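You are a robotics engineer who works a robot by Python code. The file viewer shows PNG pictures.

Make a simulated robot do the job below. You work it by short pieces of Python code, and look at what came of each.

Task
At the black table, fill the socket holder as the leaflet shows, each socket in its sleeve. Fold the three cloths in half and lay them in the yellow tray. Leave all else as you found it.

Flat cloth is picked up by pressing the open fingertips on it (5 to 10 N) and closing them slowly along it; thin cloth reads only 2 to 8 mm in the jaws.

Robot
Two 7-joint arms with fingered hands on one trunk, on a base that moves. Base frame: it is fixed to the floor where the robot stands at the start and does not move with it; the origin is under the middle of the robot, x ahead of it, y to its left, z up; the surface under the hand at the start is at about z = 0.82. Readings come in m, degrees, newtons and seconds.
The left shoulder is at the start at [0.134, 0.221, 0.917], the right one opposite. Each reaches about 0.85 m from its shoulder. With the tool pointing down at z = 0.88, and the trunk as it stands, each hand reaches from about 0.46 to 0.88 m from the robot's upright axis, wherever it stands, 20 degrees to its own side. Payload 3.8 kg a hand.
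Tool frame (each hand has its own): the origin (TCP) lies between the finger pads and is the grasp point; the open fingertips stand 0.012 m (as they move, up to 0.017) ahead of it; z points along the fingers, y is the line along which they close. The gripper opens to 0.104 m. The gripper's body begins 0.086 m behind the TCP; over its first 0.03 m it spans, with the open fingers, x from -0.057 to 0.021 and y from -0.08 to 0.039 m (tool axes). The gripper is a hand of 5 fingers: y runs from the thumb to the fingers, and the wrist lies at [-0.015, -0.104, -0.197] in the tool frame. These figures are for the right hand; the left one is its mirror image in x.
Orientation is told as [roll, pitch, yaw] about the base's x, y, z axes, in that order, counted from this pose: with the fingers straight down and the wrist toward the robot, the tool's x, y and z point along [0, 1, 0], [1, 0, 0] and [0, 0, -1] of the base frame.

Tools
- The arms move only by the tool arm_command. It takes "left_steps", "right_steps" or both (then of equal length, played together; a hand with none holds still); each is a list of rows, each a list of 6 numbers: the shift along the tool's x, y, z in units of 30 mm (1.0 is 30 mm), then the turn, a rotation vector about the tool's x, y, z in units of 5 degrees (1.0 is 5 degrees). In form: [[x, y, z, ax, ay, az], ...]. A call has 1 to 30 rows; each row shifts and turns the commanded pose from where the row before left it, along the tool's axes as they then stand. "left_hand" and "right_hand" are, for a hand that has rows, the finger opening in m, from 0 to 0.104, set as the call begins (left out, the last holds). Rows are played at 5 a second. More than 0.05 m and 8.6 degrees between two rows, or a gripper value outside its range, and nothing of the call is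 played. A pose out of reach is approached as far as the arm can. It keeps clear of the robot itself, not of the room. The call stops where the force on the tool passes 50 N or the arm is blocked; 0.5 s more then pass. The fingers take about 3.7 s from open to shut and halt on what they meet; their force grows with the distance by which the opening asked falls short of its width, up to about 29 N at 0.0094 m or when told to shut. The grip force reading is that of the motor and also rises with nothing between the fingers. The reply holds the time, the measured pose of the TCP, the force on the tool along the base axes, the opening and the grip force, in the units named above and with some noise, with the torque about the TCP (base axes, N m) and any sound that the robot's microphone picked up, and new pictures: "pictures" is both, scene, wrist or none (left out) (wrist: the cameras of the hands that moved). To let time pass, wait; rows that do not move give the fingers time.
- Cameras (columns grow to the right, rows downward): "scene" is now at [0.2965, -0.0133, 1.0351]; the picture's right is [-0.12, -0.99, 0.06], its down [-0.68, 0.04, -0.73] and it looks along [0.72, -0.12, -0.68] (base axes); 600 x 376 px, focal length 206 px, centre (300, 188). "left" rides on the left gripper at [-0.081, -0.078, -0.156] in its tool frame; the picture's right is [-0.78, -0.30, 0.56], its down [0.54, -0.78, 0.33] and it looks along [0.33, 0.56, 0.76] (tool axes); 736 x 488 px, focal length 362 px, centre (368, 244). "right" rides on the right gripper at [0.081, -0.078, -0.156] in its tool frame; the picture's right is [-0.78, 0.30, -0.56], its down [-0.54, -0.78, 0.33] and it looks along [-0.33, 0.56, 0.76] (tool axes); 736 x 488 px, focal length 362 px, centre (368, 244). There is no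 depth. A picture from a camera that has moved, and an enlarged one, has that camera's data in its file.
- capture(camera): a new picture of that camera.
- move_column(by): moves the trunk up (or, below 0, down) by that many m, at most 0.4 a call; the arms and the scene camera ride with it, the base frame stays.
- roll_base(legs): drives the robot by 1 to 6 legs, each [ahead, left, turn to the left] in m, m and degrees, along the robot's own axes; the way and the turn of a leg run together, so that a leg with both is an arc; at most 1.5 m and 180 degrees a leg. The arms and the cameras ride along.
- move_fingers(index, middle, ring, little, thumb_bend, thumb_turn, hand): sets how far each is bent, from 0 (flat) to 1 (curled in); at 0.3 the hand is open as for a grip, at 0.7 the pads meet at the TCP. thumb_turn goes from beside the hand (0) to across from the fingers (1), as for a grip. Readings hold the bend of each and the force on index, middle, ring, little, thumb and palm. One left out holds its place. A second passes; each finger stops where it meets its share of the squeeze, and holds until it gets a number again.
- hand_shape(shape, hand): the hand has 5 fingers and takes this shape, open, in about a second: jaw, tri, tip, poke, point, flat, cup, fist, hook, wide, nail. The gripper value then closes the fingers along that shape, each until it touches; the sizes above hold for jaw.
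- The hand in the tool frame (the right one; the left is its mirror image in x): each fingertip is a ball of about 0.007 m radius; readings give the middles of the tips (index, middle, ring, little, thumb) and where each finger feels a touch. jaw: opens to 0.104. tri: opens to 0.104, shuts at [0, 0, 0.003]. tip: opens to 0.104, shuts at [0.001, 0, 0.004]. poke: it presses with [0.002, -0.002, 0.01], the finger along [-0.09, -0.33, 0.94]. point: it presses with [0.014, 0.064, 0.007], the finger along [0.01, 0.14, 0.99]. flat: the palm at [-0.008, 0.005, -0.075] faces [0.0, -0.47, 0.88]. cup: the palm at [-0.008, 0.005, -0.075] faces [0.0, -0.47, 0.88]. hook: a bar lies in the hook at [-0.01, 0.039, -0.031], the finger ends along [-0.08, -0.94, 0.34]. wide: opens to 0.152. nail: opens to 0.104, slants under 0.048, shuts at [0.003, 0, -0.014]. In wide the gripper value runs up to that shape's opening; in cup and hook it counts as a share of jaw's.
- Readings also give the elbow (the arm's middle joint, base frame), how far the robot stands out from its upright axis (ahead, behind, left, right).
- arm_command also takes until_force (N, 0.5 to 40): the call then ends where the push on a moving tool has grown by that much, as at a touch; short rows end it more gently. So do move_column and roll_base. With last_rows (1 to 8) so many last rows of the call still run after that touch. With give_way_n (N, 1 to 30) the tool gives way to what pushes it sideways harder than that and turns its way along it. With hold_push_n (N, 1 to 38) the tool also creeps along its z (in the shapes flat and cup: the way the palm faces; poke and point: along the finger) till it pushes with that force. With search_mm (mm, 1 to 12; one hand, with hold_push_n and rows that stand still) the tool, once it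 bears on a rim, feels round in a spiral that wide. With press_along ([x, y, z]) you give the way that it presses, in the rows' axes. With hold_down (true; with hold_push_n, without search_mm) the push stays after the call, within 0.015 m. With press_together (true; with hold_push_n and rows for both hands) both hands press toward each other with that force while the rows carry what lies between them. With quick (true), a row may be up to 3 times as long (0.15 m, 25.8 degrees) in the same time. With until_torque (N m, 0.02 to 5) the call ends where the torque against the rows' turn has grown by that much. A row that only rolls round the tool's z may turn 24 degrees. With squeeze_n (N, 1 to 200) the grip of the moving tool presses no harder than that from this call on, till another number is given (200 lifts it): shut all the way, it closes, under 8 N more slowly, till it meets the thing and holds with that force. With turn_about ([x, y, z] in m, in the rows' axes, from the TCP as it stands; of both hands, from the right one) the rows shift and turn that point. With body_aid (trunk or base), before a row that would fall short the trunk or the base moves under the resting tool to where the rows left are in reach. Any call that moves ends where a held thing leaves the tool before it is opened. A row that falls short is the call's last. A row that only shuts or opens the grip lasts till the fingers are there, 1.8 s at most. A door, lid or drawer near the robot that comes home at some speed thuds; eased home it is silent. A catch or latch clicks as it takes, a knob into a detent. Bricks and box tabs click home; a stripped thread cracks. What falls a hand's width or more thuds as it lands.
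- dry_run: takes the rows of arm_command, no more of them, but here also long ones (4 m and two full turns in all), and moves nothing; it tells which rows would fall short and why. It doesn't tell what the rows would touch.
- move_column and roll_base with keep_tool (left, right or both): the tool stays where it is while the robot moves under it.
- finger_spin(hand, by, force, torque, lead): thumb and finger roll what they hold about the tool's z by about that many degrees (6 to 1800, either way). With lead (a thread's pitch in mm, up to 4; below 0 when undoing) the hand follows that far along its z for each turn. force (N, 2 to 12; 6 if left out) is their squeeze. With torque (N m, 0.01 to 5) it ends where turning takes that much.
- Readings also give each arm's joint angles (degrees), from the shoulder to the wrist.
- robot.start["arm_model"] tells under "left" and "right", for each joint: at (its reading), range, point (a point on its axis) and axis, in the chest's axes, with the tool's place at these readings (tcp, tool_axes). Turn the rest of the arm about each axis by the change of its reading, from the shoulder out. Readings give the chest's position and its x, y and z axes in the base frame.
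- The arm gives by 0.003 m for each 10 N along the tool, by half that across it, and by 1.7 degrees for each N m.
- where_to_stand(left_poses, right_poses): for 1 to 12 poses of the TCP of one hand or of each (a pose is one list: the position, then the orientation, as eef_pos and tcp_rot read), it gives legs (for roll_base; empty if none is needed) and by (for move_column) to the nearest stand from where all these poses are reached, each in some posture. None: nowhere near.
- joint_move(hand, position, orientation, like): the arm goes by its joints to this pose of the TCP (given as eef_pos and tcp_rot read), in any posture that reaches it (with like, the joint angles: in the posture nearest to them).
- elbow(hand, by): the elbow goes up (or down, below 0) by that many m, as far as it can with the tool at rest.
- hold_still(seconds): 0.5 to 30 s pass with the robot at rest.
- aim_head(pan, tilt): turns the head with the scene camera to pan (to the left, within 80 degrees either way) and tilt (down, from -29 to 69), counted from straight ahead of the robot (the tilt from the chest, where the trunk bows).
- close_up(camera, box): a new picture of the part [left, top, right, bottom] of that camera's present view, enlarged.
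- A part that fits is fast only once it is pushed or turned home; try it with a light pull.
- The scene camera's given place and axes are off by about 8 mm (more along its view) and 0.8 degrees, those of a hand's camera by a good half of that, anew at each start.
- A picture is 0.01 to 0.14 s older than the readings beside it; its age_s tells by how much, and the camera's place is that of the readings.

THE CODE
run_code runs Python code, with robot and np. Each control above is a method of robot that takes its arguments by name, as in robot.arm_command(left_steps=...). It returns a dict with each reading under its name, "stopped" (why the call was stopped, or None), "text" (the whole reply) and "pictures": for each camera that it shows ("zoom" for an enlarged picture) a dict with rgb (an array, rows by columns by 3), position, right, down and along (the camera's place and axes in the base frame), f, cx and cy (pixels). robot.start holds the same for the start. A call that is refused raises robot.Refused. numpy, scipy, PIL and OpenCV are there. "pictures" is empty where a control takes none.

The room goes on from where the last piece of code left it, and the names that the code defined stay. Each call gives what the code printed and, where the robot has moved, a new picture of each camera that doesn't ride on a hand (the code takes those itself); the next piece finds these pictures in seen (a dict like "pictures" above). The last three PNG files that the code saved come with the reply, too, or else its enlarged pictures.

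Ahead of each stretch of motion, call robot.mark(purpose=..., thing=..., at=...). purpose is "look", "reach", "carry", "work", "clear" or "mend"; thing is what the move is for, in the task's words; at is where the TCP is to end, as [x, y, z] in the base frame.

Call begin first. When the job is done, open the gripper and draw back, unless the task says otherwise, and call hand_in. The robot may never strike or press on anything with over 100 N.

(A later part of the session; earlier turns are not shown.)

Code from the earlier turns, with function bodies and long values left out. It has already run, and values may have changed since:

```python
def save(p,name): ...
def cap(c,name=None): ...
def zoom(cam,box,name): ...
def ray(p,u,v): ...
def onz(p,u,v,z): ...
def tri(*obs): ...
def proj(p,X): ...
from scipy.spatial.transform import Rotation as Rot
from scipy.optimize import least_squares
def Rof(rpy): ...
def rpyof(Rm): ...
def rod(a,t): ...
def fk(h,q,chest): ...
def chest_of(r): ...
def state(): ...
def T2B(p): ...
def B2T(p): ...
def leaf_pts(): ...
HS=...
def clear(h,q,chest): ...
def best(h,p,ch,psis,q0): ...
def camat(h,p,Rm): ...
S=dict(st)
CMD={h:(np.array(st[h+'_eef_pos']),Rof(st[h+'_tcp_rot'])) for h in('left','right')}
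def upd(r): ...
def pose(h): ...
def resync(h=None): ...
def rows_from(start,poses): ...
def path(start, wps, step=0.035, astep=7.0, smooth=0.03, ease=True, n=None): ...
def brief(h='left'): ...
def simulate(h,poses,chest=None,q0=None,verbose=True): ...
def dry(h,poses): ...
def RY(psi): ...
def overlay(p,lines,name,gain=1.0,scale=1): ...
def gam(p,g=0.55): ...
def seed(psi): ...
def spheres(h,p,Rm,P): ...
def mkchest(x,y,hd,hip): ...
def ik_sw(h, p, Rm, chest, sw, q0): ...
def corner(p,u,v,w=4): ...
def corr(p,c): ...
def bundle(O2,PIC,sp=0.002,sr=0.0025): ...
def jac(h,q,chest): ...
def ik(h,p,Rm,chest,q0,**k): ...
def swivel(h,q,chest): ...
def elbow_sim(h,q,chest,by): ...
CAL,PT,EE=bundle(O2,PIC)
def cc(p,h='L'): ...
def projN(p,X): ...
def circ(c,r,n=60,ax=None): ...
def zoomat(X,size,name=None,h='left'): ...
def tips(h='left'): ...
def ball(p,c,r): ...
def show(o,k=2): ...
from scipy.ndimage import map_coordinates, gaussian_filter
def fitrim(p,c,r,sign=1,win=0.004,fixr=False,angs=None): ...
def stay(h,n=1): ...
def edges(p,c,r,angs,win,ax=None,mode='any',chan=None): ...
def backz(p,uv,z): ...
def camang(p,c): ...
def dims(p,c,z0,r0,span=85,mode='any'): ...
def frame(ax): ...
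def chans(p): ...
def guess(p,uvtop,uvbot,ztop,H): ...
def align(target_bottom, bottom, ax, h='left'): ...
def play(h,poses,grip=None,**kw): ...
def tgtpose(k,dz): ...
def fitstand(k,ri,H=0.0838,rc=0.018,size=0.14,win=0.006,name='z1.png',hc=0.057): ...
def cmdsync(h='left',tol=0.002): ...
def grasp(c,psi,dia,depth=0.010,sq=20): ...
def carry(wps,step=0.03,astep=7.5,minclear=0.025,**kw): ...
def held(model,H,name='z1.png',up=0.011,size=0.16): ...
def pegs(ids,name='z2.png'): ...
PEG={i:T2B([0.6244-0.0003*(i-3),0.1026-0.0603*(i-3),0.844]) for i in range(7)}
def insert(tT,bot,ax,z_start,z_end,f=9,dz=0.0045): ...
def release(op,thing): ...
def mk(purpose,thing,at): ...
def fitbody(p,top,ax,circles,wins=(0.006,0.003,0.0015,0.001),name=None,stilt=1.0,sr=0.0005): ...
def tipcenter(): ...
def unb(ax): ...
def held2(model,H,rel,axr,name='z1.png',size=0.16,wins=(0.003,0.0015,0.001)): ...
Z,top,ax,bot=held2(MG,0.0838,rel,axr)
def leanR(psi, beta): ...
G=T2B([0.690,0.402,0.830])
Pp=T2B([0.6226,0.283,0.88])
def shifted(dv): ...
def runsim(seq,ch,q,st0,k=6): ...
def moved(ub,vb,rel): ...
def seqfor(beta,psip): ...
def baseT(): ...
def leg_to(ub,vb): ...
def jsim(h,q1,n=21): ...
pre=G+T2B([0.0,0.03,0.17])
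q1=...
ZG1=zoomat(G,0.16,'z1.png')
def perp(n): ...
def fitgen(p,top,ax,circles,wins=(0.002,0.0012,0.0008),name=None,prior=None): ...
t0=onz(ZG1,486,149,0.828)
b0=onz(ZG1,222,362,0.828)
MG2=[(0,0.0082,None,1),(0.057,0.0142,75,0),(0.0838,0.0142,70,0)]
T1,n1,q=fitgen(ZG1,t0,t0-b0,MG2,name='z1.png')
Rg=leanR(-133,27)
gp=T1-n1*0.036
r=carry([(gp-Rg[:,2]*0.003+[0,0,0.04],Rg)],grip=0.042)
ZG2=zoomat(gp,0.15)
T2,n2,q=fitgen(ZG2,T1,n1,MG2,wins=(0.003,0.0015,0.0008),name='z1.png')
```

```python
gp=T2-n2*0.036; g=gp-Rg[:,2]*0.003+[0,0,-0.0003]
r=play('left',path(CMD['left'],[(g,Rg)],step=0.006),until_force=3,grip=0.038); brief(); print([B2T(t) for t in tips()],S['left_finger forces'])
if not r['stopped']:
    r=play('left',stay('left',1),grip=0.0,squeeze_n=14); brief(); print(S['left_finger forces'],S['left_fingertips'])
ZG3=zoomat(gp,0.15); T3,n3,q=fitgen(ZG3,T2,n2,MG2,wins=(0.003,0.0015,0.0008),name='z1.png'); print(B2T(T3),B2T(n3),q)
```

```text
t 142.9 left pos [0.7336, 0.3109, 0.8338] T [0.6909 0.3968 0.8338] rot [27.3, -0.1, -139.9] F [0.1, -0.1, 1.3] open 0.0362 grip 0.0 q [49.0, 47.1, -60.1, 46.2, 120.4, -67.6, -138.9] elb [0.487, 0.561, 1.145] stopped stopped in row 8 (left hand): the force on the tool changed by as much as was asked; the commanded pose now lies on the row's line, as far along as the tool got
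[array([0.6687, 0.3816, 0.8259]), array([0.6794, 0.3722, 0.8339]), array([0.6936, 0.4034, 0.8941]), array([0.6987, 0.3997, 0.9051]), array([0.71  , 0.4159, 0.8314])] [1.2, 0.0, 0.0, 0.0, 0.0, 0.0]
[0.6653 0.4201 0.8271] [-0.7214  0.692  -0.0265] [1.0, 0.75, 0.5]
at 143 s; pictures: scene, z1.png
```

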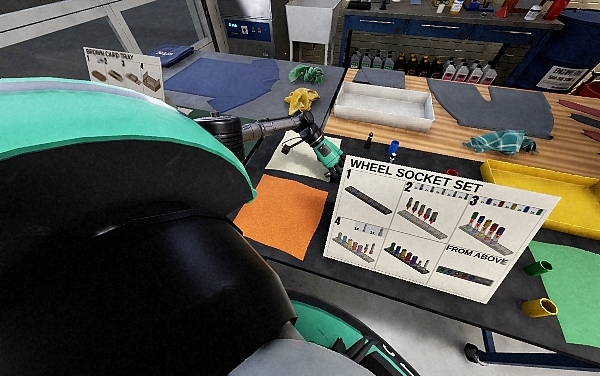

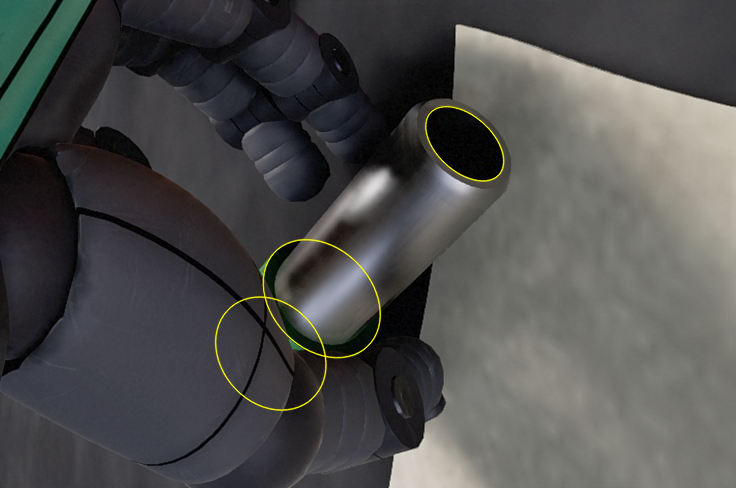

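```python
p0,Rc=CMD['left']
r=play('left',[(p0+[0,0,0.0006]+T2B([0.0007,0.0008,0]),Rc)]*2,grip=0.0,squeeze_n=14); 
r=play('left',stay('left',1),grip=0.0); brief(); print(S['left_finger forces'],S['left_fingertips'])
p0,Rc=CMD['left']; mk('carry','green socket',Pp)
r=play('left',path(CMD['left'],[(p0+[0,0,0.05],Rc)],step=0.015),pictures='wrist'); brief(); print(S['left_finger forces'],S['left_fingertips']); save(r['pictures']['left'],'l.png')
SC=0.98; MG3=[(0,0.0082*SC,None,1),(0.057*SC,0.0142*SC,(-75,0),0),(0.0838*SC,0.0142*SC,(-70,-30),0)]
ZG4=zoomat(gp+[0,0,0.055],0.15,'z1.png')
```

```text
t 144.7 left pos [0.7346, 0.3119, 0.8341] T [0.6918 0.3979 0.8341] rot [27.3, 0.0, -139.9] F [0.2, 0.1, -0.2] open 0.0167 grip 13.6 q [49.1, 47.2, -60.0, 46.2, 120.4, -67.7, -139.0] elb [0.487, 0.561, 1.145] stopped None
[6.1, 6.1, 0.1, 0.1, 12.3, 0.0] [[-0.0089, 0.0138, 0.0043], [0.0084, 0.0148, 0.0042], [0.0249, -0.0068, -0.0628], [0.0359, -0.007, -0.0678], [-0.0002, -0.0163, 0.0035]]
t 146.3 left pos [0.7346, 0.3119, 0.8845] T [0.6918 0.3979 0.8845] rot [27.2, 0.0, -139.8] F [0.2, -0.1, -1.6] open 0.0154 grip 14.0 q [50.1, 53.5, -58.5, 57.2, 119.1, -68.4, -131.2] elb [0.488, 0.5879, 1.164] stopped None
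[7.4, 4.9, 0.0, 0.0, 11.9, 0.0] [[-0.0104, 0.0144, 0.0047], [0.009, 0.0142, 0.0024], [0.0246, -0.0056, -0.0655], [0.0368, -0.0053, -0.0704], [0.0012, -0.0149, 0.0028]]
at 146 s; pictures: scene, l.png, z1.png
```

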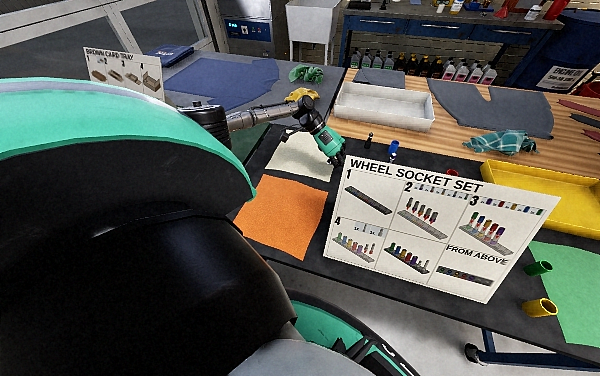

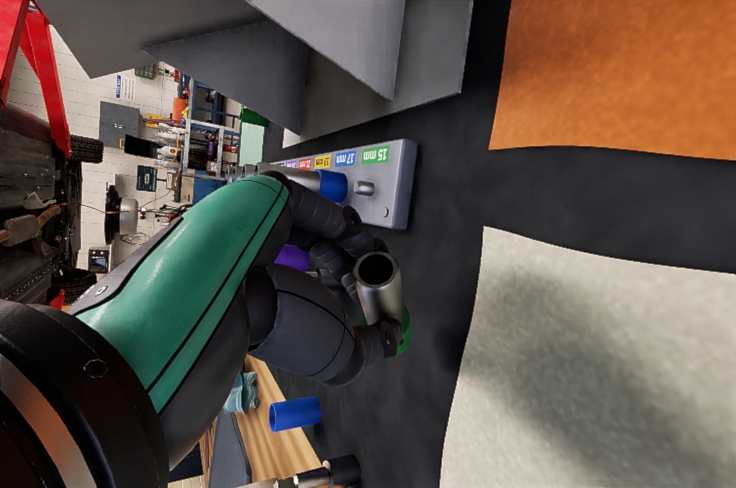

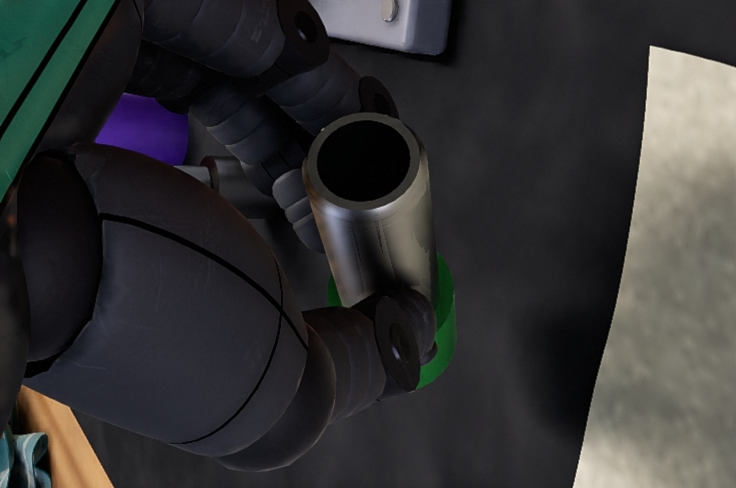

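```python
def guess_grip(Z,uv,L,gt=(0,0,0.003)):
    p,Rm=pose('left'); gpt=p+Rm@np.array(gt); o,d=ray(Z,*uv); b=d@(o-gpt); disc=b*b-((o-gpt)@(o-gpt)-L*L); t=-b-np.sqrt(max(disc,0)); T=o+d*t
    return T,(T-gpt)/np.linalg.norm(T-gpt),gpt
t0,a0,gpt=guess_grip(ZG4,(363,160),0.037); print(B2T(t0),B2T(a0))
MG3=[(0,0.0082*SC,None,1)]
pr=lambda T,n: np.concatenate([np.cross(n,gpt-T)/0.0015,[((T-gpt)@n-0.037)/0.003]])
def fitgen2(Z,t0,a0,model,gpt,L,name='z1.png',wins=(0.002,0.0012,0.0008),draw=None):
    pr=lambda T,n: np.concatenate([np.cross(n,gpt-T)/0.002,[((T-gpt)@n-L)/0.004]])
    T,n,q=fitgen(Z,t0,a0,model,prior=pr,wins=wins)
    e1,e2=perp(n); t=np.linspace(0,6.29,60)[:,None]
    overlay(gam(Z,0.65),[(T-n*h+r*(np.cos(t)*e1+np.sin(t)*e2),(255,255,0)) for h,r in (draw or [m[:2] for m in model])],name)
    p,Rm=pose('left'); print('top tool',Rm.T@(T-p),'axis tool',Rm.T@n,'axis T',B2T(n),q); return T,n
DG=[(0,0.0082*SC),(0.057*SC,0.0142*SC),(0.0838*SC,0.0142*SC)]
T4,n4=fitgen2(ZG4,t0,a0,MG3,gpt,0.037,draw=DG)
```

```text
[0.6698 0.4184 0.9013] [-0.6231  0.5785  0.5265]
top tool [-0.019   0.0002 -0.0284] axis tool [-0.5     0.0114 -0.866 ] axis T [-0.6235  0.5638  0.5416] [1.0]
at 146 s; pictures: z1.png
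```

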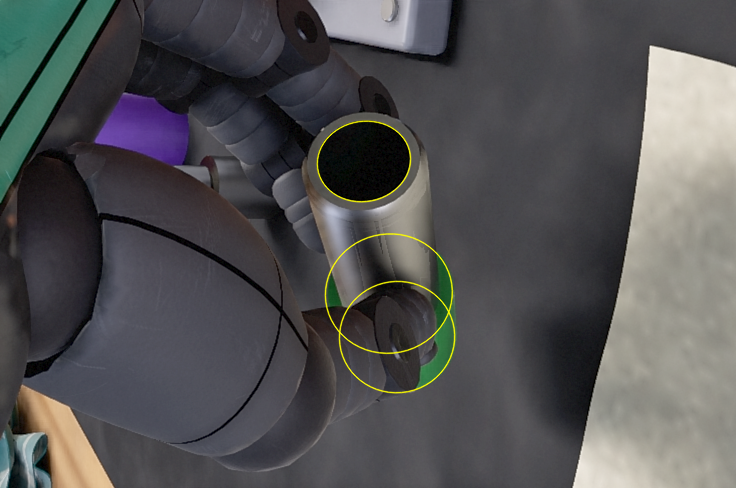

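```python
HS[7]=((0,-0.055,-0.10),0.027)
Rp=leanR(-50,-28); p0=CMD['left'][0]
wps=[(T2B([0.68,0.385,0.925]),leanR(-115,5)),(T2B([0.645,0.32,0.94]),leanR(-70,-22)),(T2B([0.624,0.284,0.925]),Rp)]
ps=path(CMD['left'],wps,step=0.03,astep=7.5); o=simulate('left',ps); show(o,3)
show(simulate('left',path(ps[-1],[(T2B([0.624,0.284,0.879]),Rp)]),q0=o[-1][4]))
r=carry(wps,pictures='wrist'); print(S['left_finger forces'],S['left_fingertips']); save(r['pictures']['left'],'l.png')
p,Rm=pose('left'); ZG5=zoomat(p-[0,0,0.02],0.16,'z1.png')
```

```text
sim n 15 maxerr 0.0mm 0.0deg min clear 30 at row 14 sphere 11 qend [ 56.  58. -71.  82. 108. -40. -10.]
   e0 c112/2 sw-9 [51, 54, -59, 58, 118, -69, -126]
   e0 c114/2 sw-9 [59, 52, -64, 59, 113, -73, -97]
   e0 c102/11 sw-10 [60, 51, -66, 61, 114, -70, -73]
   e0 c71/11 sw-9 [60, 52, -67, 65, 115, -63, -49]
   e0 c43/11 sw-6 [57, 56, -69, 76, 112, -49, -23]
   e0 c30/11 sw-4 [56, 58, -71, 82, 108, -40, -10]
sim n 3 maxerr 0.0mm 0.0deg min clear 28 at row 0 sphere 11 qend [ 52.  54. -71.  76. 111. -38. -17.]
   e0 c28/11 sw-4 [54, 57, -71, 80, 109, -39, -12]
   e0 c34/11 sw-4 [52, 54, -71, 76, 111, -38, -17]
   e0 c34/11 sw-4 [52, 54, -71, 76, 111, -38, -17]
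sim n 15 maxerr 0.0mm 0.0deg min clear 30 at row 14 sphere 11 qend [ 56.  58. -71.  82. 108. -40. -10.]
t 149.7 left pos [0.6533, 0.2071, 0.9237] T [0.6237 0.2841 0.9237] rot [-28.1, -0.1, -57.1] F [0.2, 0.1, -1.6] open 0.0146 grip 13.9 q [55.8, 58.0, -71.6, 81.8, 108.9, -40.0, -10.8] elb [0.491, 0.602, 1.1839] stopped None
miss [-0.3  0.1 -1.3]
[8.1, 5.0, 0.1, 0.0, 11.5, 0.0] [[-0.0094, 0.0138, 0.0041], [0.0083, 0.0139, 0.0038], [0.0255, -0.0045, -0.0652], [0.0368, -0.0053, -0.0704], [0.0003, -0.0151, 0.003]]
at 150 s; pictures: scene, l.png, z1.png
```

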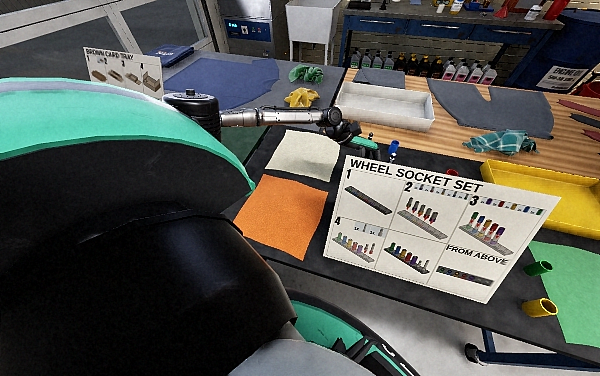

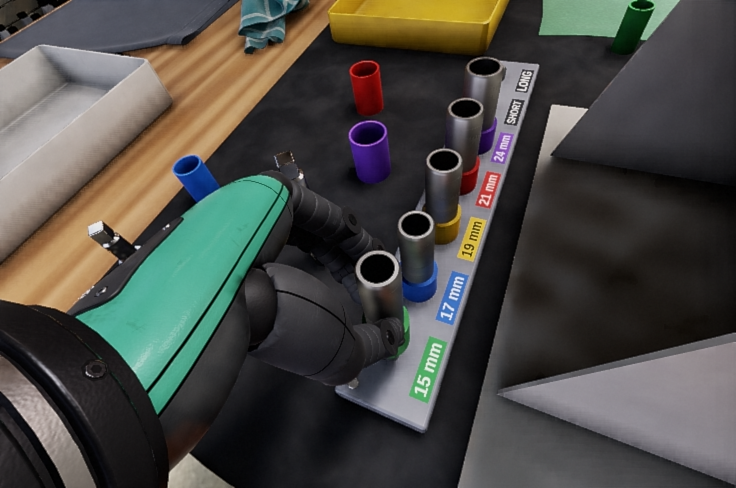

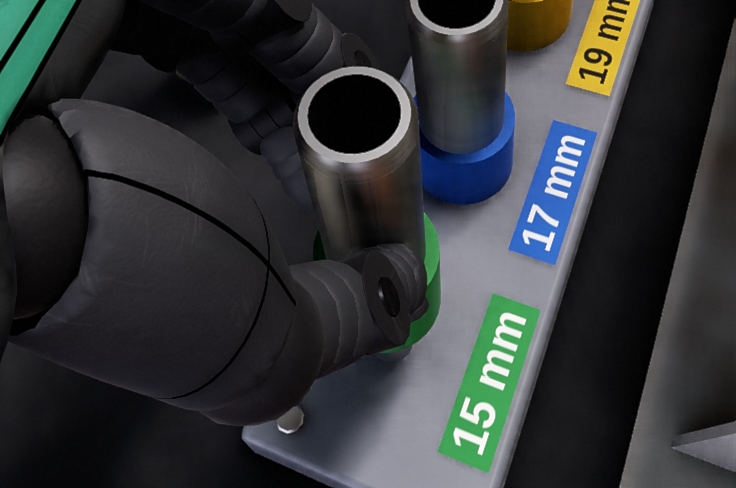

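```python
lab=[B2T(onz(Z,*corner(Z,u,v),0.830)) for u,v in[(436,102),(600,172),(577,226),(409,149)]]
cpg,rr,ok=fitrim(Z,onz(Z,421,250,0.844),0.0041,sign=-1,win=0.002); pT=B2T(cpg); print(pT,rr,ok); LAB=[l-pT for l in lab]; print(LAB)
obs=[(0,0,(540,310)),(0,1,(490,472)),(0,2,(438,450)),(0,3,(493,295)),(1,0,(597,132)),(1,1,(555,265)),(1,2,(509,248)),(1,3,(553,121))]
def fitlabels(Zz,obs,x0,i0):
    ob=[(i,j,corner(Zz,*uv)) for i,j,uv in obs]
    f=lambda x:np.concatenate([proj(Zz,T2B(x+LAB[j]+[0,-0.0603*(i-i0),0]))-uv for i,j,uv in ob])
    s=least_squares(f,x0,x_scale=0.001); print('peg',s.x,'res px',np.round(s.fun,1)); return s.x
pg0=fitlabels(ZG5,obs,pT,0)
t0,a0,gpt=guess_grip(ZG5,(355,112),0.037)
MG4=[(0,0.0082*SC,None,1)]
T5,n5=fitgen2(ZG5,t0,a0,MG4,gpt,0.037,draw=DG)
e1,e2=perp(n5); t=np.linspace(0,6.29,60)[:,None]
Zq=zoomat(T5-n5*0.06,0.09)
overlay(gam(Zq,0.6),[(T5-n5*h+r_*(np.cos(t)*e1+np.sin(t)*e2),(255,255,0)) for h,r_ in DG]+[(circ(T2B(pg0-[0,0,0.014]),0.006),(255,0,0))],'z2.png'); print(B2T(T5-n5*0.0838*SC))
```

```text
[0.6224 0.2829 0.844 ] 0.004114839671480644 1.0
[array([-0.0367, -0.0221, -0.014 ]), array([-0.0363,  0.0232, -0.014 ]), array([-0.022 ,  0.0246, -0.014 ]), array([-0.0225, -0.0225, -0.014 ])]
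peg [0.6261 0.2817 0.8408] res px [ 1.3 -0.3  2.3 -2.3  0.4  3.2  0.7 -0.3 -0.9 -0.4 -0.8 -1.5 -2.   1.8
 -1.6 -0.4]
top tool [-0.0188  0.0018 -0.0269] axis tool [-0.5161  0.0327 -0.8559] axis T [-0.0202 -0.0571  0.9982] [1.0]
[0.6234 0.2849 0.8743]
at 150 s; pictures: z1.png, z2.png
```

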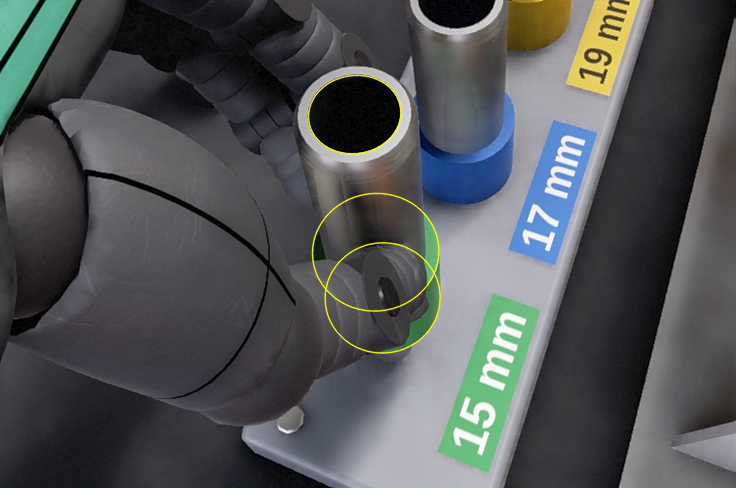

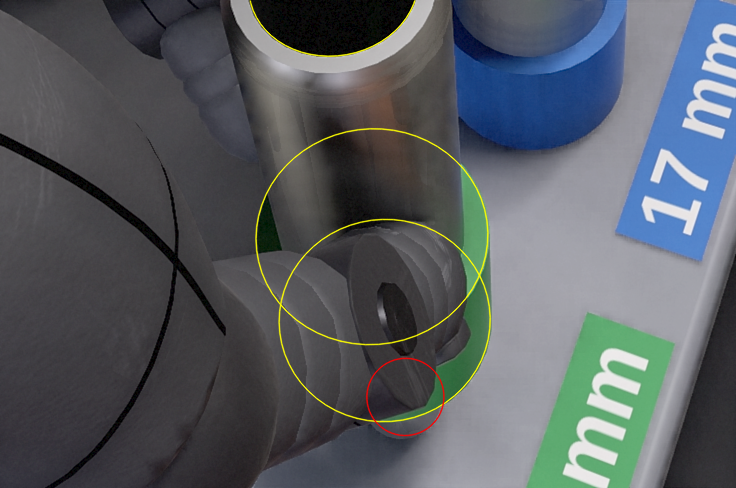

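```python
bot=T2B([0.6239,0.2842,0.872]); p,Rm=pose('left'); rel=Rm.T@(T5-p); axr=Rm.T@n5
pn,Rn=align(T2B([0.6262,0.2822,0.85]),bot,unb(n5)); o=simulate('left',[(pn,Rn),(pn-[0,0,0.022],Rn)])
r=insert((0.6262,0.2822),bot,unb(n5),0.850,0.820,f=6); print(S['left_finger forces'],S['left_fingertips'])
p,Rm=pose('left'); ZG6=zoomat(p-[0,0,0.0],0.16); gpt=p+Rm@[0,0,0.003]
T6,n6=fitgen2(ZG6,p+Rm@rel,Rm@axr,MG4,gpt,0.037,draw=DG,wins=(0.004,0.002,0.001)); print(B2T(T6),B2T(T6-n6*0.0838*SC))
```

```text
sim n 2 maxerr 0.0mm 0.0deg min clear 35 at row 0 sphere 11 qend [ 50.  53. -69.  73. 116. -39. -22.]
t 152.7 left pos [0.6564, 0.2069, 0.8815] T [0.6268 0.2843 0.8815] rot [-30.3, -0.9, -57.2] F [-0.9, 1.1, 0.5] open 0.0157 grip 14.0 q [51.0, 53.2, -69.9, 73.0, 115.8, -39.2, -21.6] elb [0.4871, 0.5851, 1.1609] stopped stopped in row 12 (left hand): the force on the tool changed by as much as was asked; the commanded pose now lies on the row's line, as far along as the tool got
bottom z 0.8298492631981012
[7.8, 5.2, 0.0, 0.1, 13.1, 0.1] [[-0.0078, 0.0143, 0.0045], [0.009, 0.0131, 0.0034], [0.0255, -0.0045, -0.0652], [0.0368, -0.0053, -0.0704], [-0.0004, -0.0156, 0.0034]]
top tool [-0.019   0.0015 -0.0278] axis tool [-0.5059  0.0294 -0.8621] axis T [ 0.0074 -0.0117  0.9999] [1.0]
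[0.6256 0.282  0.9151] [0.625  0.2829 0.833 ]
at 153 s; pictures: scene, z1.png
```

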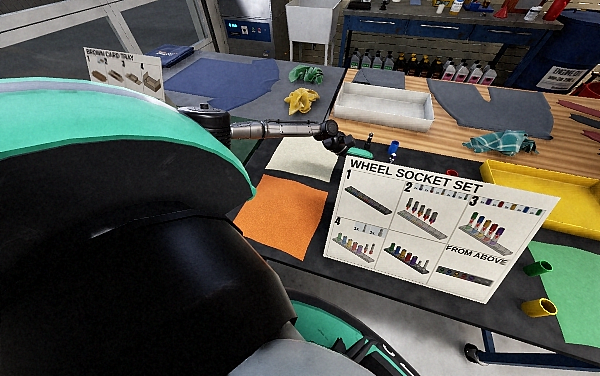

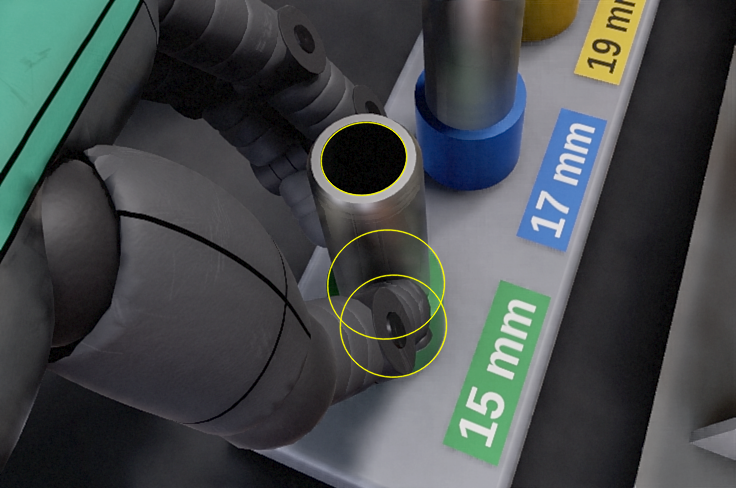

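```python
release(0.036,'green socket'); p0,Rc=CMD['left']
r=carry([(p0+T2B([0.004,0.004,0.09]),Rc),(T2B([0.64,0.32,1.15]),RY(-40))],grip=0.05,pictures='wrist'); LH=cc(r['pictures']['left']); save(LH,'l.png')
PT['grnV']=T2B([0.493,-0.1975,0.865]);PT['yelV']=T2B([0.386,-0.164,0.865])
for ub,vb,rel in[(0.055,0.04,-49)]:
    ch,st0=moved(ub,vb,rel); print('hand',B2T(st0[0]),rpyof(st0[1])); q=np.array(S['left_joint angles'])
    def toPeg(i,k,psi): return [(PT[k]+[0,0,0.10],RY(psi)),(T2B([0.62,-0.15,1.02]),RY(-75)),(T2B([0.63,B2T(PEG[i])[1]-0.04,1.0]),RY(-120)),(PEG[i]+[0,0,0.125],RY(-128))]
    seq=([(tgtpose('grnV',0.04),RY(-40))],[(tgtpose('grnV',-0.01),RY(-40))],toPeg(0,'grnV',-40),[(PEG[0]+[0,0,0.055],RY(-128))],
         [(PEG[0]+[0,0,0.14],RY(-128)),(T2B([0.62,-0.15,1.02]),RY(-80)),(tgtpose('yelV',0.11),RY(-60)),(tgtpose('yelV',0.04),RY(-60))],[(tgtpose('yelV',-0.01),RY(-60))],toPeg(2,'yelV',-60),[(PEG[2]+[0,0,0.055],RY(-128))],
         [(PEG[2]+[0,0,0.15],RY(-120)),(tgtpose('blueV',0.13),RY(-30)),(tgtpose('blueV',0.04),RY(-20))],[(tgtpose('blueV',-0.01),RY(-20))])
    runsim(seq,ch,q,st0)
```

```text
t 154.4 left pos [0.657, 0.2066, 0.8812] T [0.6274 0.284  0.8812] rot [-30.2, -0.9, -57.2] F [0.6, 0.0, 0.1] open 0.0362 grip 0.0 q [51.0, 53.1, -69.8, 72.9, 115.8, -39.1, -21.7] elb [0.4871, 0.5851, 1.1609] stopped None
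[0.0, 0.0, 0.1, 0.0, 0.1, 0.1]
sim n 11 maxerr 0.0mm 0.0deg min clear 37 at row 0 sphere 11 qend [ 85.  67. -71. 107.  74. -70.  28.]
t 157.2 left pos [0.6742, 0.242, 1.1502] T [0.6402 0.3212 1.1502] rot [-0.1, 0.0, -46.5] F [0.1, -0.1, 0.3] open 0.0489 grip 0.2 q [81.3, 66.3, -66.9, 106.9, 72.9, -71.1, 28.3] elb [0.497, 0.6258, 1.2682] stopped None
miss [0.4 1.2 0.2]
hand [ 0.5903 -0.1844  1.1502] [ -0.1  -0.  -68.2]
   n9 maxe0 minc26/23 sw-8 [58, 54, -83, 113, 27, -69, 80] q3min -83 q5max 70 |q6|min 66 q7 32..80
   n3 maxe0 minc6/23 sw-7 [54, 51, -86, 107, 21, -64, 83] q3min -86 q5max 25 |q6|min 64 q7 81..83
   n23 maxe0 minc13/23 sw28 [67, 109, -96, 79, 139, -81, -124] q3min -96 q5max 139 |q6|min 46 q7 -124..82
   n4 maxe0 minc49/2 sw38 [66, 101, -106, 72, 145, -74, -132] q3min -106 q5max 145 |q6|min 74 q7 -132..-125
   n25 maxe0 minc21/7 sw-9 [56, 58, -89, 130, 20, -66, 74] q3min -104 q5max 143 |q6|min 47 q7 -130..74
   n3 maxe0 minc14/23 sw-9 [51, 55, -92, 123, 13, -61, 77] q3min -92 q5max 18 |q6|min 61 q7 75..77
   n21 maxe0 minc18/8 sw21 [65, 101, -88, 88, 135, -73, -108] q3min -91 q5max 135 |q6|min 46 q7 -108..76
   n4 maxe0 minc51/2 sw29 [62, 95, -95, 81, 140, -66, -116] q3min -95 q5max 140 |q6|min 66 q7 -116..-109
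   n20 maxe0 minc52/2 sw22 [59, 76, -85, 46, 110, -29, -9] q3min -94 q5max 139 |q6|min 29 q7 -113..-9
   n3 maxe0 minc35/23 sw24 [52, 68, -81, 33, 121, -27, -21] q3min -85 q5max 121 |q6|min 27 q7 -21..-12
at 157 s; pictures: scene, l.png
```

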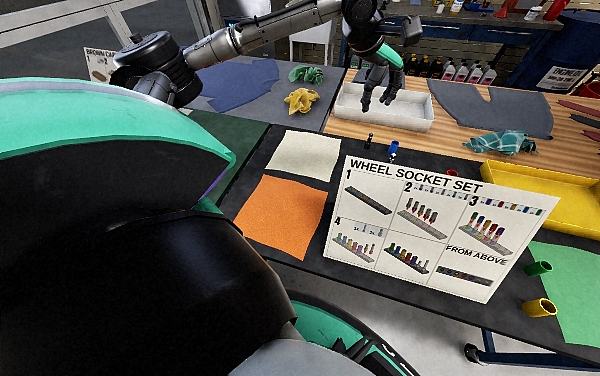

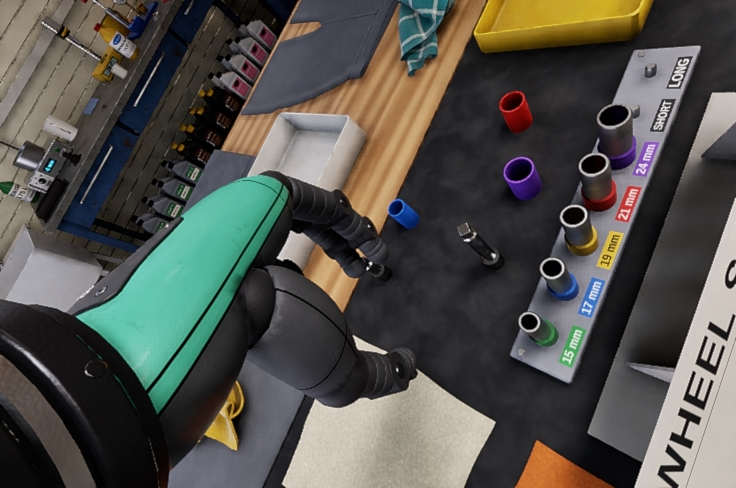

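```python
mk('reach','green sleeve',tgtpose('grnV',-0.01))
lg=[leg_to(0.053,0.04),[0,0,-49-baseT()[1]]]; print(lg)
r=upd(robot.roll_base(legs=lg)); resync(); print(r['stopped'],baseT(),[l for l in r['text'].split('\n') if 'lean' in l]); brief()
ch=chest_of(S); q0=np.array(S['left_joint angles'])
for by in(0.05,0.09):
    print(by); runsim(seq,ch,elbow_sim('left',q0,ch,by),CMD['left'])
```

```text
[[0.12772489446983215, -0.2624471247581137, 0], [0, 0, -21.699999999999996]]
None (array([0.052 , 0.0374]), -49.2) []
t 160.8 left pos [0.5626, -0.2575, 1.15] T [ 0.5895 -0.188   1.15  ] rot [-0.2, 0.1, -68.3] F [0.5, -0.3, 0.2] open 0.0489 grip 0.0 q [81.2, 66.4, -66.9, 106.9, 73.0, -71.1, 28.3] elb [0.5409, 0.1651, 1.2681] stopped None
0.05
   n9 maxe0 minc46/9 sw9 [82, 53, -111, 114, 31, -62, 93] q3min -111 q5max 77 |q6|min 58 q7 35..93
   n3 maxe0 minc29/16 sw11 [77, 50, -113, 108, 26, -59, 97] q3min -113 q5max 29 |q6|min 59 q7 94..97
   n23 maxe0 minc32/8 sw11 [99, 112, -113, 78, 124, -89, -117] q3min -113 q5max 125 |q6|min 41 q7 -117..95
   n4 maxe0 minc49/2 sw23 [101, 106, -129, 72, 132, -80, -126] q3min -129 q5max 132 |q6|min 80 q7 -126..-119
   n25 maxe0 minc21/7 sw6 [81, 56, -116, 130, 21, -61, 88] q3min -125 q5max 129 |q6|min 40 q7 -124..88
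   n3 maxe0 minc41/6 sw7 [75, 52, -118, 123, 14, -58, 92] q3min -118 q5max 19 |q6|min 58 q7 89..92
   n21 maxe0 minc18/8 sw11 [99, 103, -115, 87, 127, -79, -104] q3min -117 q5max 127 |q6|min 40 q7 -104..91
   n4 maxe0 minc51/2 sw24 [96, 96, -126, 81, 135, -68, -114] q3min -126 q5max 135 |q6|min 68 q7 -114..-105
   n20 maxe0 minc52/2 sw37 [81, 75, -120, 45, 130, -24, -16] q3min -123 q5max 132 |q6|min 24 q7 -110..-16
   n3 maxe0 minc46/23 sw42 [65, 67, -110, 32, 147, -24, -31] q3min -117 q5max 147 |q6|min 23 q7 -31..-21
0.09
   n9 maxe0 minc46/9 sw22 [98, 47, -129, 114, 34, -57, 103] q3min -129 q5max 83 |q6|min 50 q7 36..103
   n3 maxe0 minc34/16 sw24 [91, 44, -130, 108, 28, -54, 107] q3min -130 q5max 32 |q6|min 54 q7 104..107
   n23 maxe0 minc32/8 sw-5 [122, 117, -122, 78, 112, -98, -113] q3min -136 q5max 114 |q6|min 34 q7 -113..106
   n4 maxe0 minc38/19 sw4 [127, 114, -138, 72, 115, -89, -120] q3min -138 q5max 115 |q6|min 89 q7 -120..-114
   n25 maxe0 minc21/7 sw19 [97, 49, -133, 130, 22, -57, 99] q3min -141 q5max 114 |q6|min 32 q7 -118..99
   n3 maxe0 minc41/6 sw20 [89, 46, -133, 123, 14, -55, 104] q3min -133 q5max 19 |q6|min 55 q7 101..104
   n21 maxe0 minc18/8 sw-1 [127, 108, -133, 87, 117, -85, -100] q3min -142 q5max 117 |q6|min 31 q7 -100..102
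   n4 maxe0 minc51/2 sw17 [122, 100, -146, 81, 128, -72, -111] q3min -146 q5max 128 |q6|min 72 q7 -111..-101
   n20 maxe0 minc52/2 sw46 [92, 73, -138, 45, 144, -22, -22] q3min -141 q5max 144 |q6|min 22 q7 -106..-22
   n3 maxe0 minc52/23 sw51 [71, 65, -124, 32, 161, -23, -36] q3min -134 q5max 161 |q6|min 22 q7 -36..-27
at 161 s; pictures: scene
```

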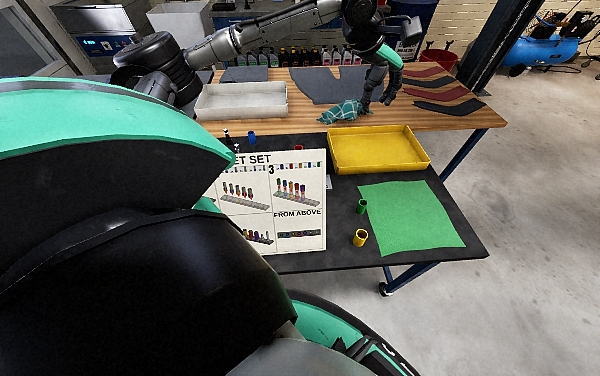

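```python
r=upd(robot.elbow(hand='left',by=0.06)); resync(); brief()
r=carry([(tgtpose('grnV',0.12)+T2B([0.01,-0.01,0]),RY(-45)),(tgtpose('grnV',0.04),RY(-40))],grip=0.044,pictures='wrist'); save(r['pictures']['left'],'l.png')
def fitsleeve(k,ri,ro,H=0.052,name='z1.png',win=0.006):
    c0=np.array(PT[k]); Z=zoomat(c0-[0,0,0.02],0.11); c,rr,ok=fitrim(Z,c0,ri,win=win); c2,r2,ok2=fitrim(Z,c,rr+0.0022,sign=-1,win=0.0012)
    print(k,'top',c,'T',B2T(c),'moved',np.round((c-c0)*1000,1),'ri',round(rr,4),ok,'ro',round(r2,4),ok2,np.round((c2-c)*1000,1),dims(Z,c,c[2]-H,r2,span=60))
    overlay(gam(Z,0.7),[(circ(c,rr),(255,255,0)),(circ(c2,r2),(255,0,0)),(circ(c-[0,0,H],r2),(0,255,0))],name); return Z,c,rr,r2
Zs_,c,ri,ro=fitsleeve('grnV',0.0118,0.0142)
```

```text
t 162.0 left pos [0.5629, -0.2568, 1.1493] T [ 0.5897 -0.1873  1.1493] rot [-0.2, 0.1, -68.3] F [0.4, -0.2, 0.1] open 0.0489 grip 0.0 q [98.7, 68.0, -88.1, 106.9, 77.6, -64.5, 30.0] elb [0.5399, 0.172, 1.3028] stopped None
sim n 11 maxerr 0.0mm 0.0deg min clear 48 at row 10 sphere 9 qend [  75.   54. -103.  113.   30.  -64.   89.]
t 164.7 left pos [0.4658, -0.2555, 0.9057] T [ 0.4931 -0.1977  0.9057] rot [0.1, -0.2, -46.8] F [-0.3, -0.6, 0.5] open 0.0429 grip 0.0 q [74.8, 54.1, -102.6, 113.5, 29.6, -64.6, 89.0] elb [0.5341, 0.1099, 1.2219] stopped None
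miss [ 0.1 -0.2  0.7]
grnV top [ 0.4667 -0.2537  0.865 ] T [ 0.4938 -0.1958  0.865 ] moved [1.  1.6 0. ] ri 0.0121 0.9861111111111112 ro 0.0141 0.9722222222222222 [-0. -0.  0.] (np.float64(0.8129), np.float64(0.014), 1.0)
at 165 s; pictures: scene, l.png, z1.png
```

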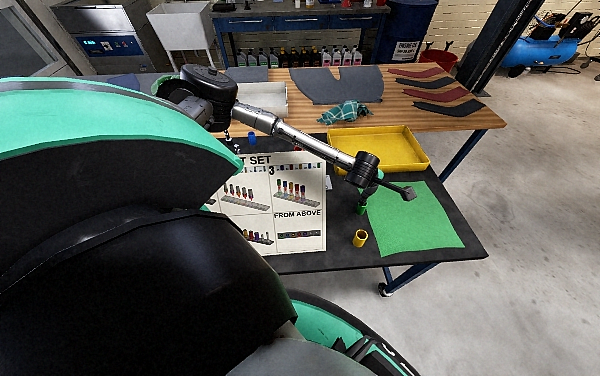

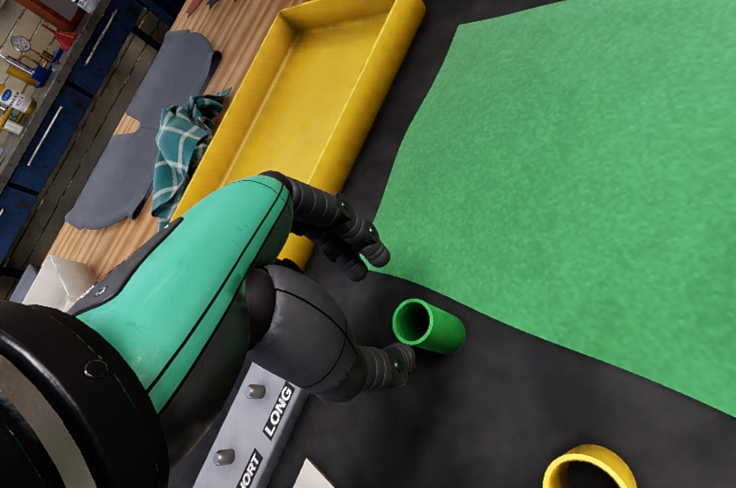

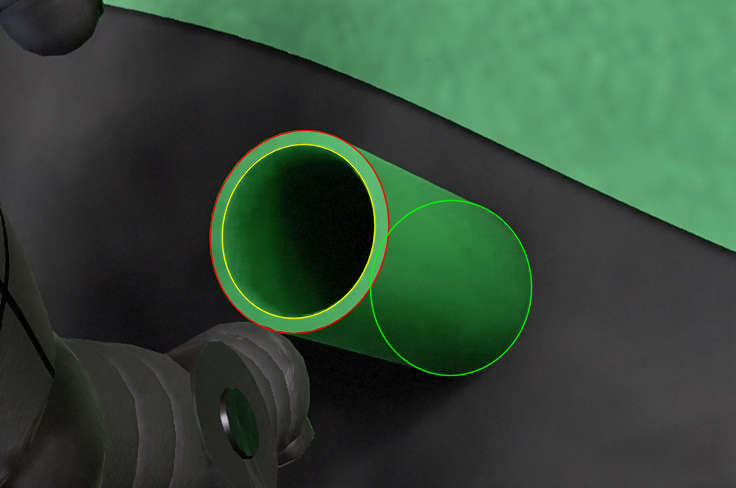

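```python
def grasp(c,psi,dia,depth=0.010,sq=20,xo=0.001):
    g=np.array([c[0],c[1],c[2]-depth])-RY(psi)@[xo,0.0005,0]
    play('left',path(CMD['left'],[(g,RY(psi))],step=0.016),grip=dia+0.012); brief()
    play('left',stay('left',1),grip=0.0,squeeze_n=sq); brief(); print(S['left_finger forces'],S['left_fingertips'],tipcenter())
grasp(c,-40,0.0283,sq=9)
SOCK={i:PEG[i]+[0,0,0.070] for i in range(5)}
mk('carry','green sleeve',SOCK[0]-[0,0,0.015]); p0=CMD['left'][0]
r=carry([(p0+T2B([0.01,-0.005,0.10]),RY(-42)),(T2B([0.63,-0.18,1.0]),RY(-70)),(T2B([0.635,0.22,1.0]),RY(-122)),(SOCK[0]+[0,0,0.068],RY(-128))],step=0.036,pictures='wrist'); save(r['pictures']['left'],'l.png')
print(S['left_finger forces'],S['left_fingertips'],tipcenter())
def msleeve(ri,ro,H=0.052): return [(0,ri,None,1),(0,ro,None,0),(H,ro,70,0)]
Z,top,ax,bot=held(msleeve(ri,ro),0.052,up=0.0105,size=0.14)
```

```text
t 166.1 left pos [0.4654, -0.2539, 0.8544] T [ 0.4925 -0.1961  0.8544] rot [0.1, 0.0, -47.0] F [0.2, 0.0, 0.3] open 0.0402 grip 0.0 q [68.9, 51.1, -103.6, 107.4, 23.7, -60.4, 92.0] elb [0.5269, 0.1009, 1.199] stopped None
t 167.9 left pos [0.4654, -0.2541, 0.8546] T [ 0.4926 -0.1963  0.8546] rot [0.1, 0.0, -47.0] F [0.0, -0.2, 0.3] open 0.0194 grip 9.0 q [68.9, 51.0, -103.5, 107.4, 23.7, -60.5, 92.0] elb [0.5269, 0.1009, 1.199] stopped None
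[4.4, 4.3, 0.0, 0.0, 8.9, 0.1] [[-0.0091, 0.0173, 0.0034], [0.0101, 0.016, 0.004], [0.024, -0.0071, -0.0594], [0.0359, -0.0082, -0.0661], [-0.0006, -0.0189, 0.0023]] (array([-0.0006,  0.0002]), np.float64(0.019094606785224066))
sim n 21 maxerr 0.0mm 0.0deg min clear 33 at row 0 sphere 18 qend [  85.  111. -104.   79.  130.  -87. -119.]
t 172.6 left pos [0.652, 0.2058, 0.9814] T [0.6226 0.2826 0.9814] rot [0.1, -0.3, -134.8] F [0.1, -0.1, 0.1] open 0.0192 grip 8.9 q [85.5, 111.0, -104.7, 79.1, 130.6, -87.0, -119.2] elb [0.4389, 0.363, 1.2851] stopped None
miss [-0.1  0.4 -0.6]
[4.6, 4.2, 0.0, 0.1, 8.7, 0.0] [[-0.0091, 0.0173, 0.0034], [0.0101, 0.016, 0.004], [0.0253, -0.0054, -0.0658], [0.0373, -0.0048, -0.071], [-0.0006, -0.0189, 0.0023]] (array([-0.0006,  0.0002]), np.float64(0.019094606785224066))
top rel tool [ 0.002   0.0022 -0.0105] axis [-0.0119  0.0021  0.9999] ([1.0, 0.83, 0.92], [12.2, 14.2]) bottom T [0.6234 0.2797 0.9399]
at 173 s; pictures: scene, l.png, z1.png
```

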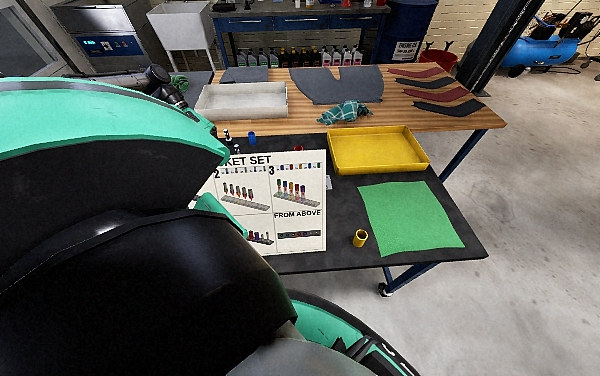

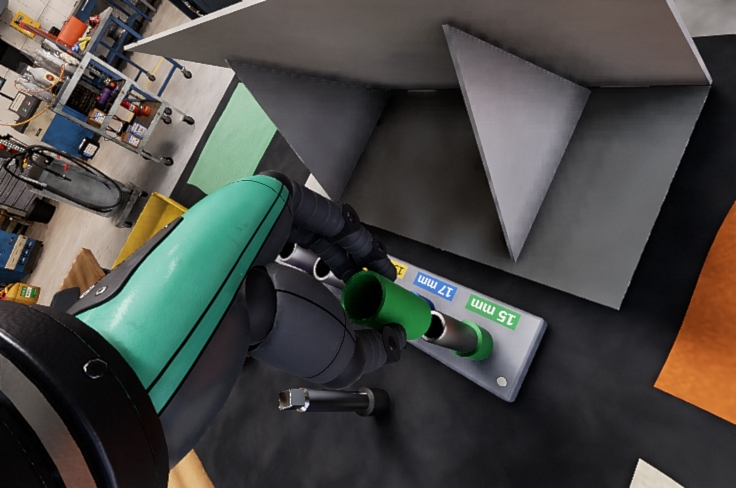

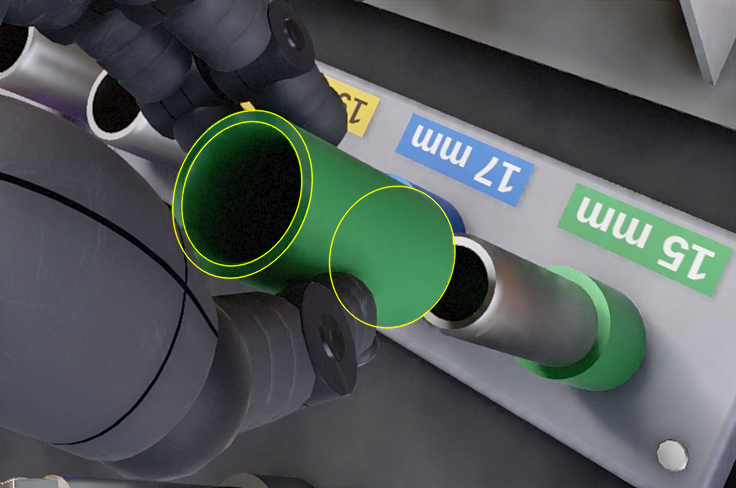

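```python
RI=[0.0082,0.0093,0.0106,0.0116,0.0134]; RC=[0.0142,0.0154,0.0167,0.0177,0.0196]
def fitsock(i,Z=None,name='z2.png',span=(-80,80)):
    Z=Z or zoomat(SOCK[i]-[0,0,0.035],0.10)
    model=[(0,RI[i],span,1),(0.057,RC[i],70,-1),(0.0838,RC[i],70,0)]
    T,n,q=fitgen(Z,SOCK[i],[0,0,1],model,wins=(0.003,0.002,0.001,0.0008),name=name,prior=lambda T,n:np.array([n[0]/0.01,n[1]/0.01,(T[2]-0.914)/0.002]))
    print('socket top',B2T(T),n,q); return T,n
Ts,ns=fitsock(0)
```

```text
socket top [0.6245 0.2825 0.9132] [0.0138 0.0045 0.9999] [0.67, 0.86, 0.97]
at 173 s; pictures: z2.png
```

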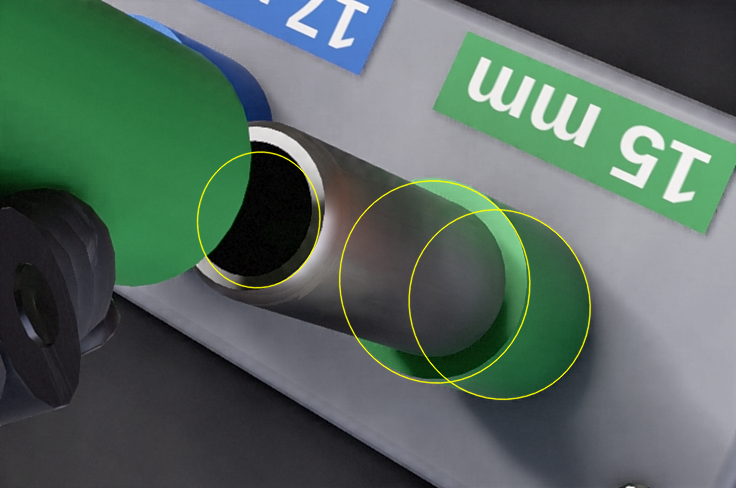

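```python
_chans=chans
def chans(p):
    if p.get('dark'):
        im=np.asarray(p['rgb']).astype(float); g=gaussian_filter(np.minimum(im.max(2),p['dark']),1.2); return [g,g,g]
    return _chans(p)
def fitsock(i,name='z2.png',span=(-95,95),thr=45):
    Z=zoomat(SOCK[i]-[0,0,0.035],0.10)
    model=[(0.057,RC[i],70,-1),(0.0838,RC[i],70,0)]
    T,n,q=fitgen(Z,SOCK[i],[0,0,1],model,wins=(0.003,0.002,0.001,0.0008),prior=lambda T,n:np.array([n[0]/0.004,n[1]/0.004,(T[2]-0.914)/0.0005]))
    Zd=dict(Z); Zd['dark']=thr
    T2,n2,q2=fitgen(Zd,T,[0,0,1],[(0,RI[i],span,1)],wins=(0.0025,0.0015,0.001),prior=lambda T,n:np.array([n[0]/0.002,n[1]/0.002,(T[2]-0.914)/0.0002]))
    overlay(gam(Z,0.7),[(circ(T-n*h,r_,ax=n),(255,255,0)) for h,r_,_,_ in model]+[(circ(T2,RI[i]),(255,0,0))],name)
    print('by collar',B2T(T),q,'by rim',B2T(T2),q2); return T,T2
Tc,Tr=fitsock(0)
```

```text
by collar [0.6237 0.2816 0.914 ] [1.0, 0.97] by rim [0.6238 0.2814 0.914 ] [1.0]
at 173 s; pictures: z2.png
```

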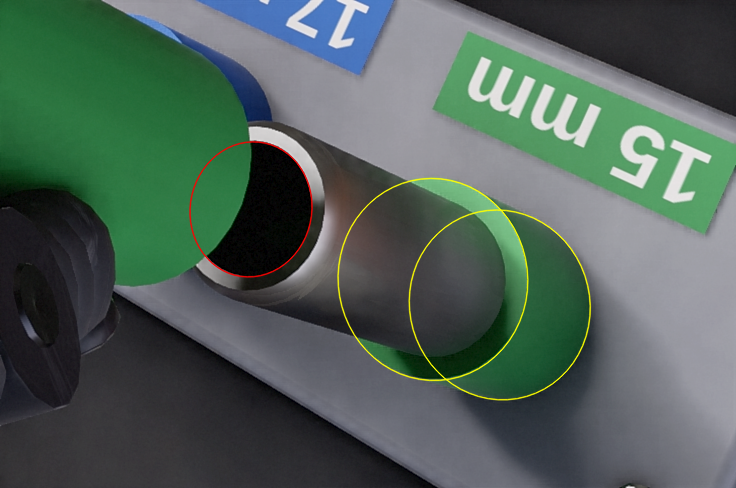

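```python
r=insert((0.6238,0.2815),bot,ax,0.920,0.850,f=4,dz=0.005); print(S['left_finger forces'])
Z,top,ax,bot=held(msleeve(ri,ro),0.052,up=0.0105,size=0.14)
```

```text
t 176.9 left pos [0.6531, 0.2073, 0.8977] T [0.6235 0.2843 0.8977] rot [-0.5, -0.5, -134.9] F [0.4, -0.5, 2.3] open 0.0189 grip 9.1 q [83.6, 101.3, -120.5, 69.7, 140.9, -77.0, -130.6] elb [0.4711, 0.3309, 1.274] stopped stopped in row 19 (left hand): the force on the tool changed by as much as was asked; the commanded pose now lies on the row's line, as far along as the tool got
bottom z 0.8561932222063896
[5.7, 4.8, 0.1, 0.0, 8.8, 0.0]
top rel tool [ 0.0026  0.0014 -0.0105] axis [0.0288 0.0197 0.9994] ([0.71, 0.69, 0.83], [13.0, 15.1]) bottom T [0.6234 0.2804 0.8562]
at 177 s; pictures: scene, z1.png
```

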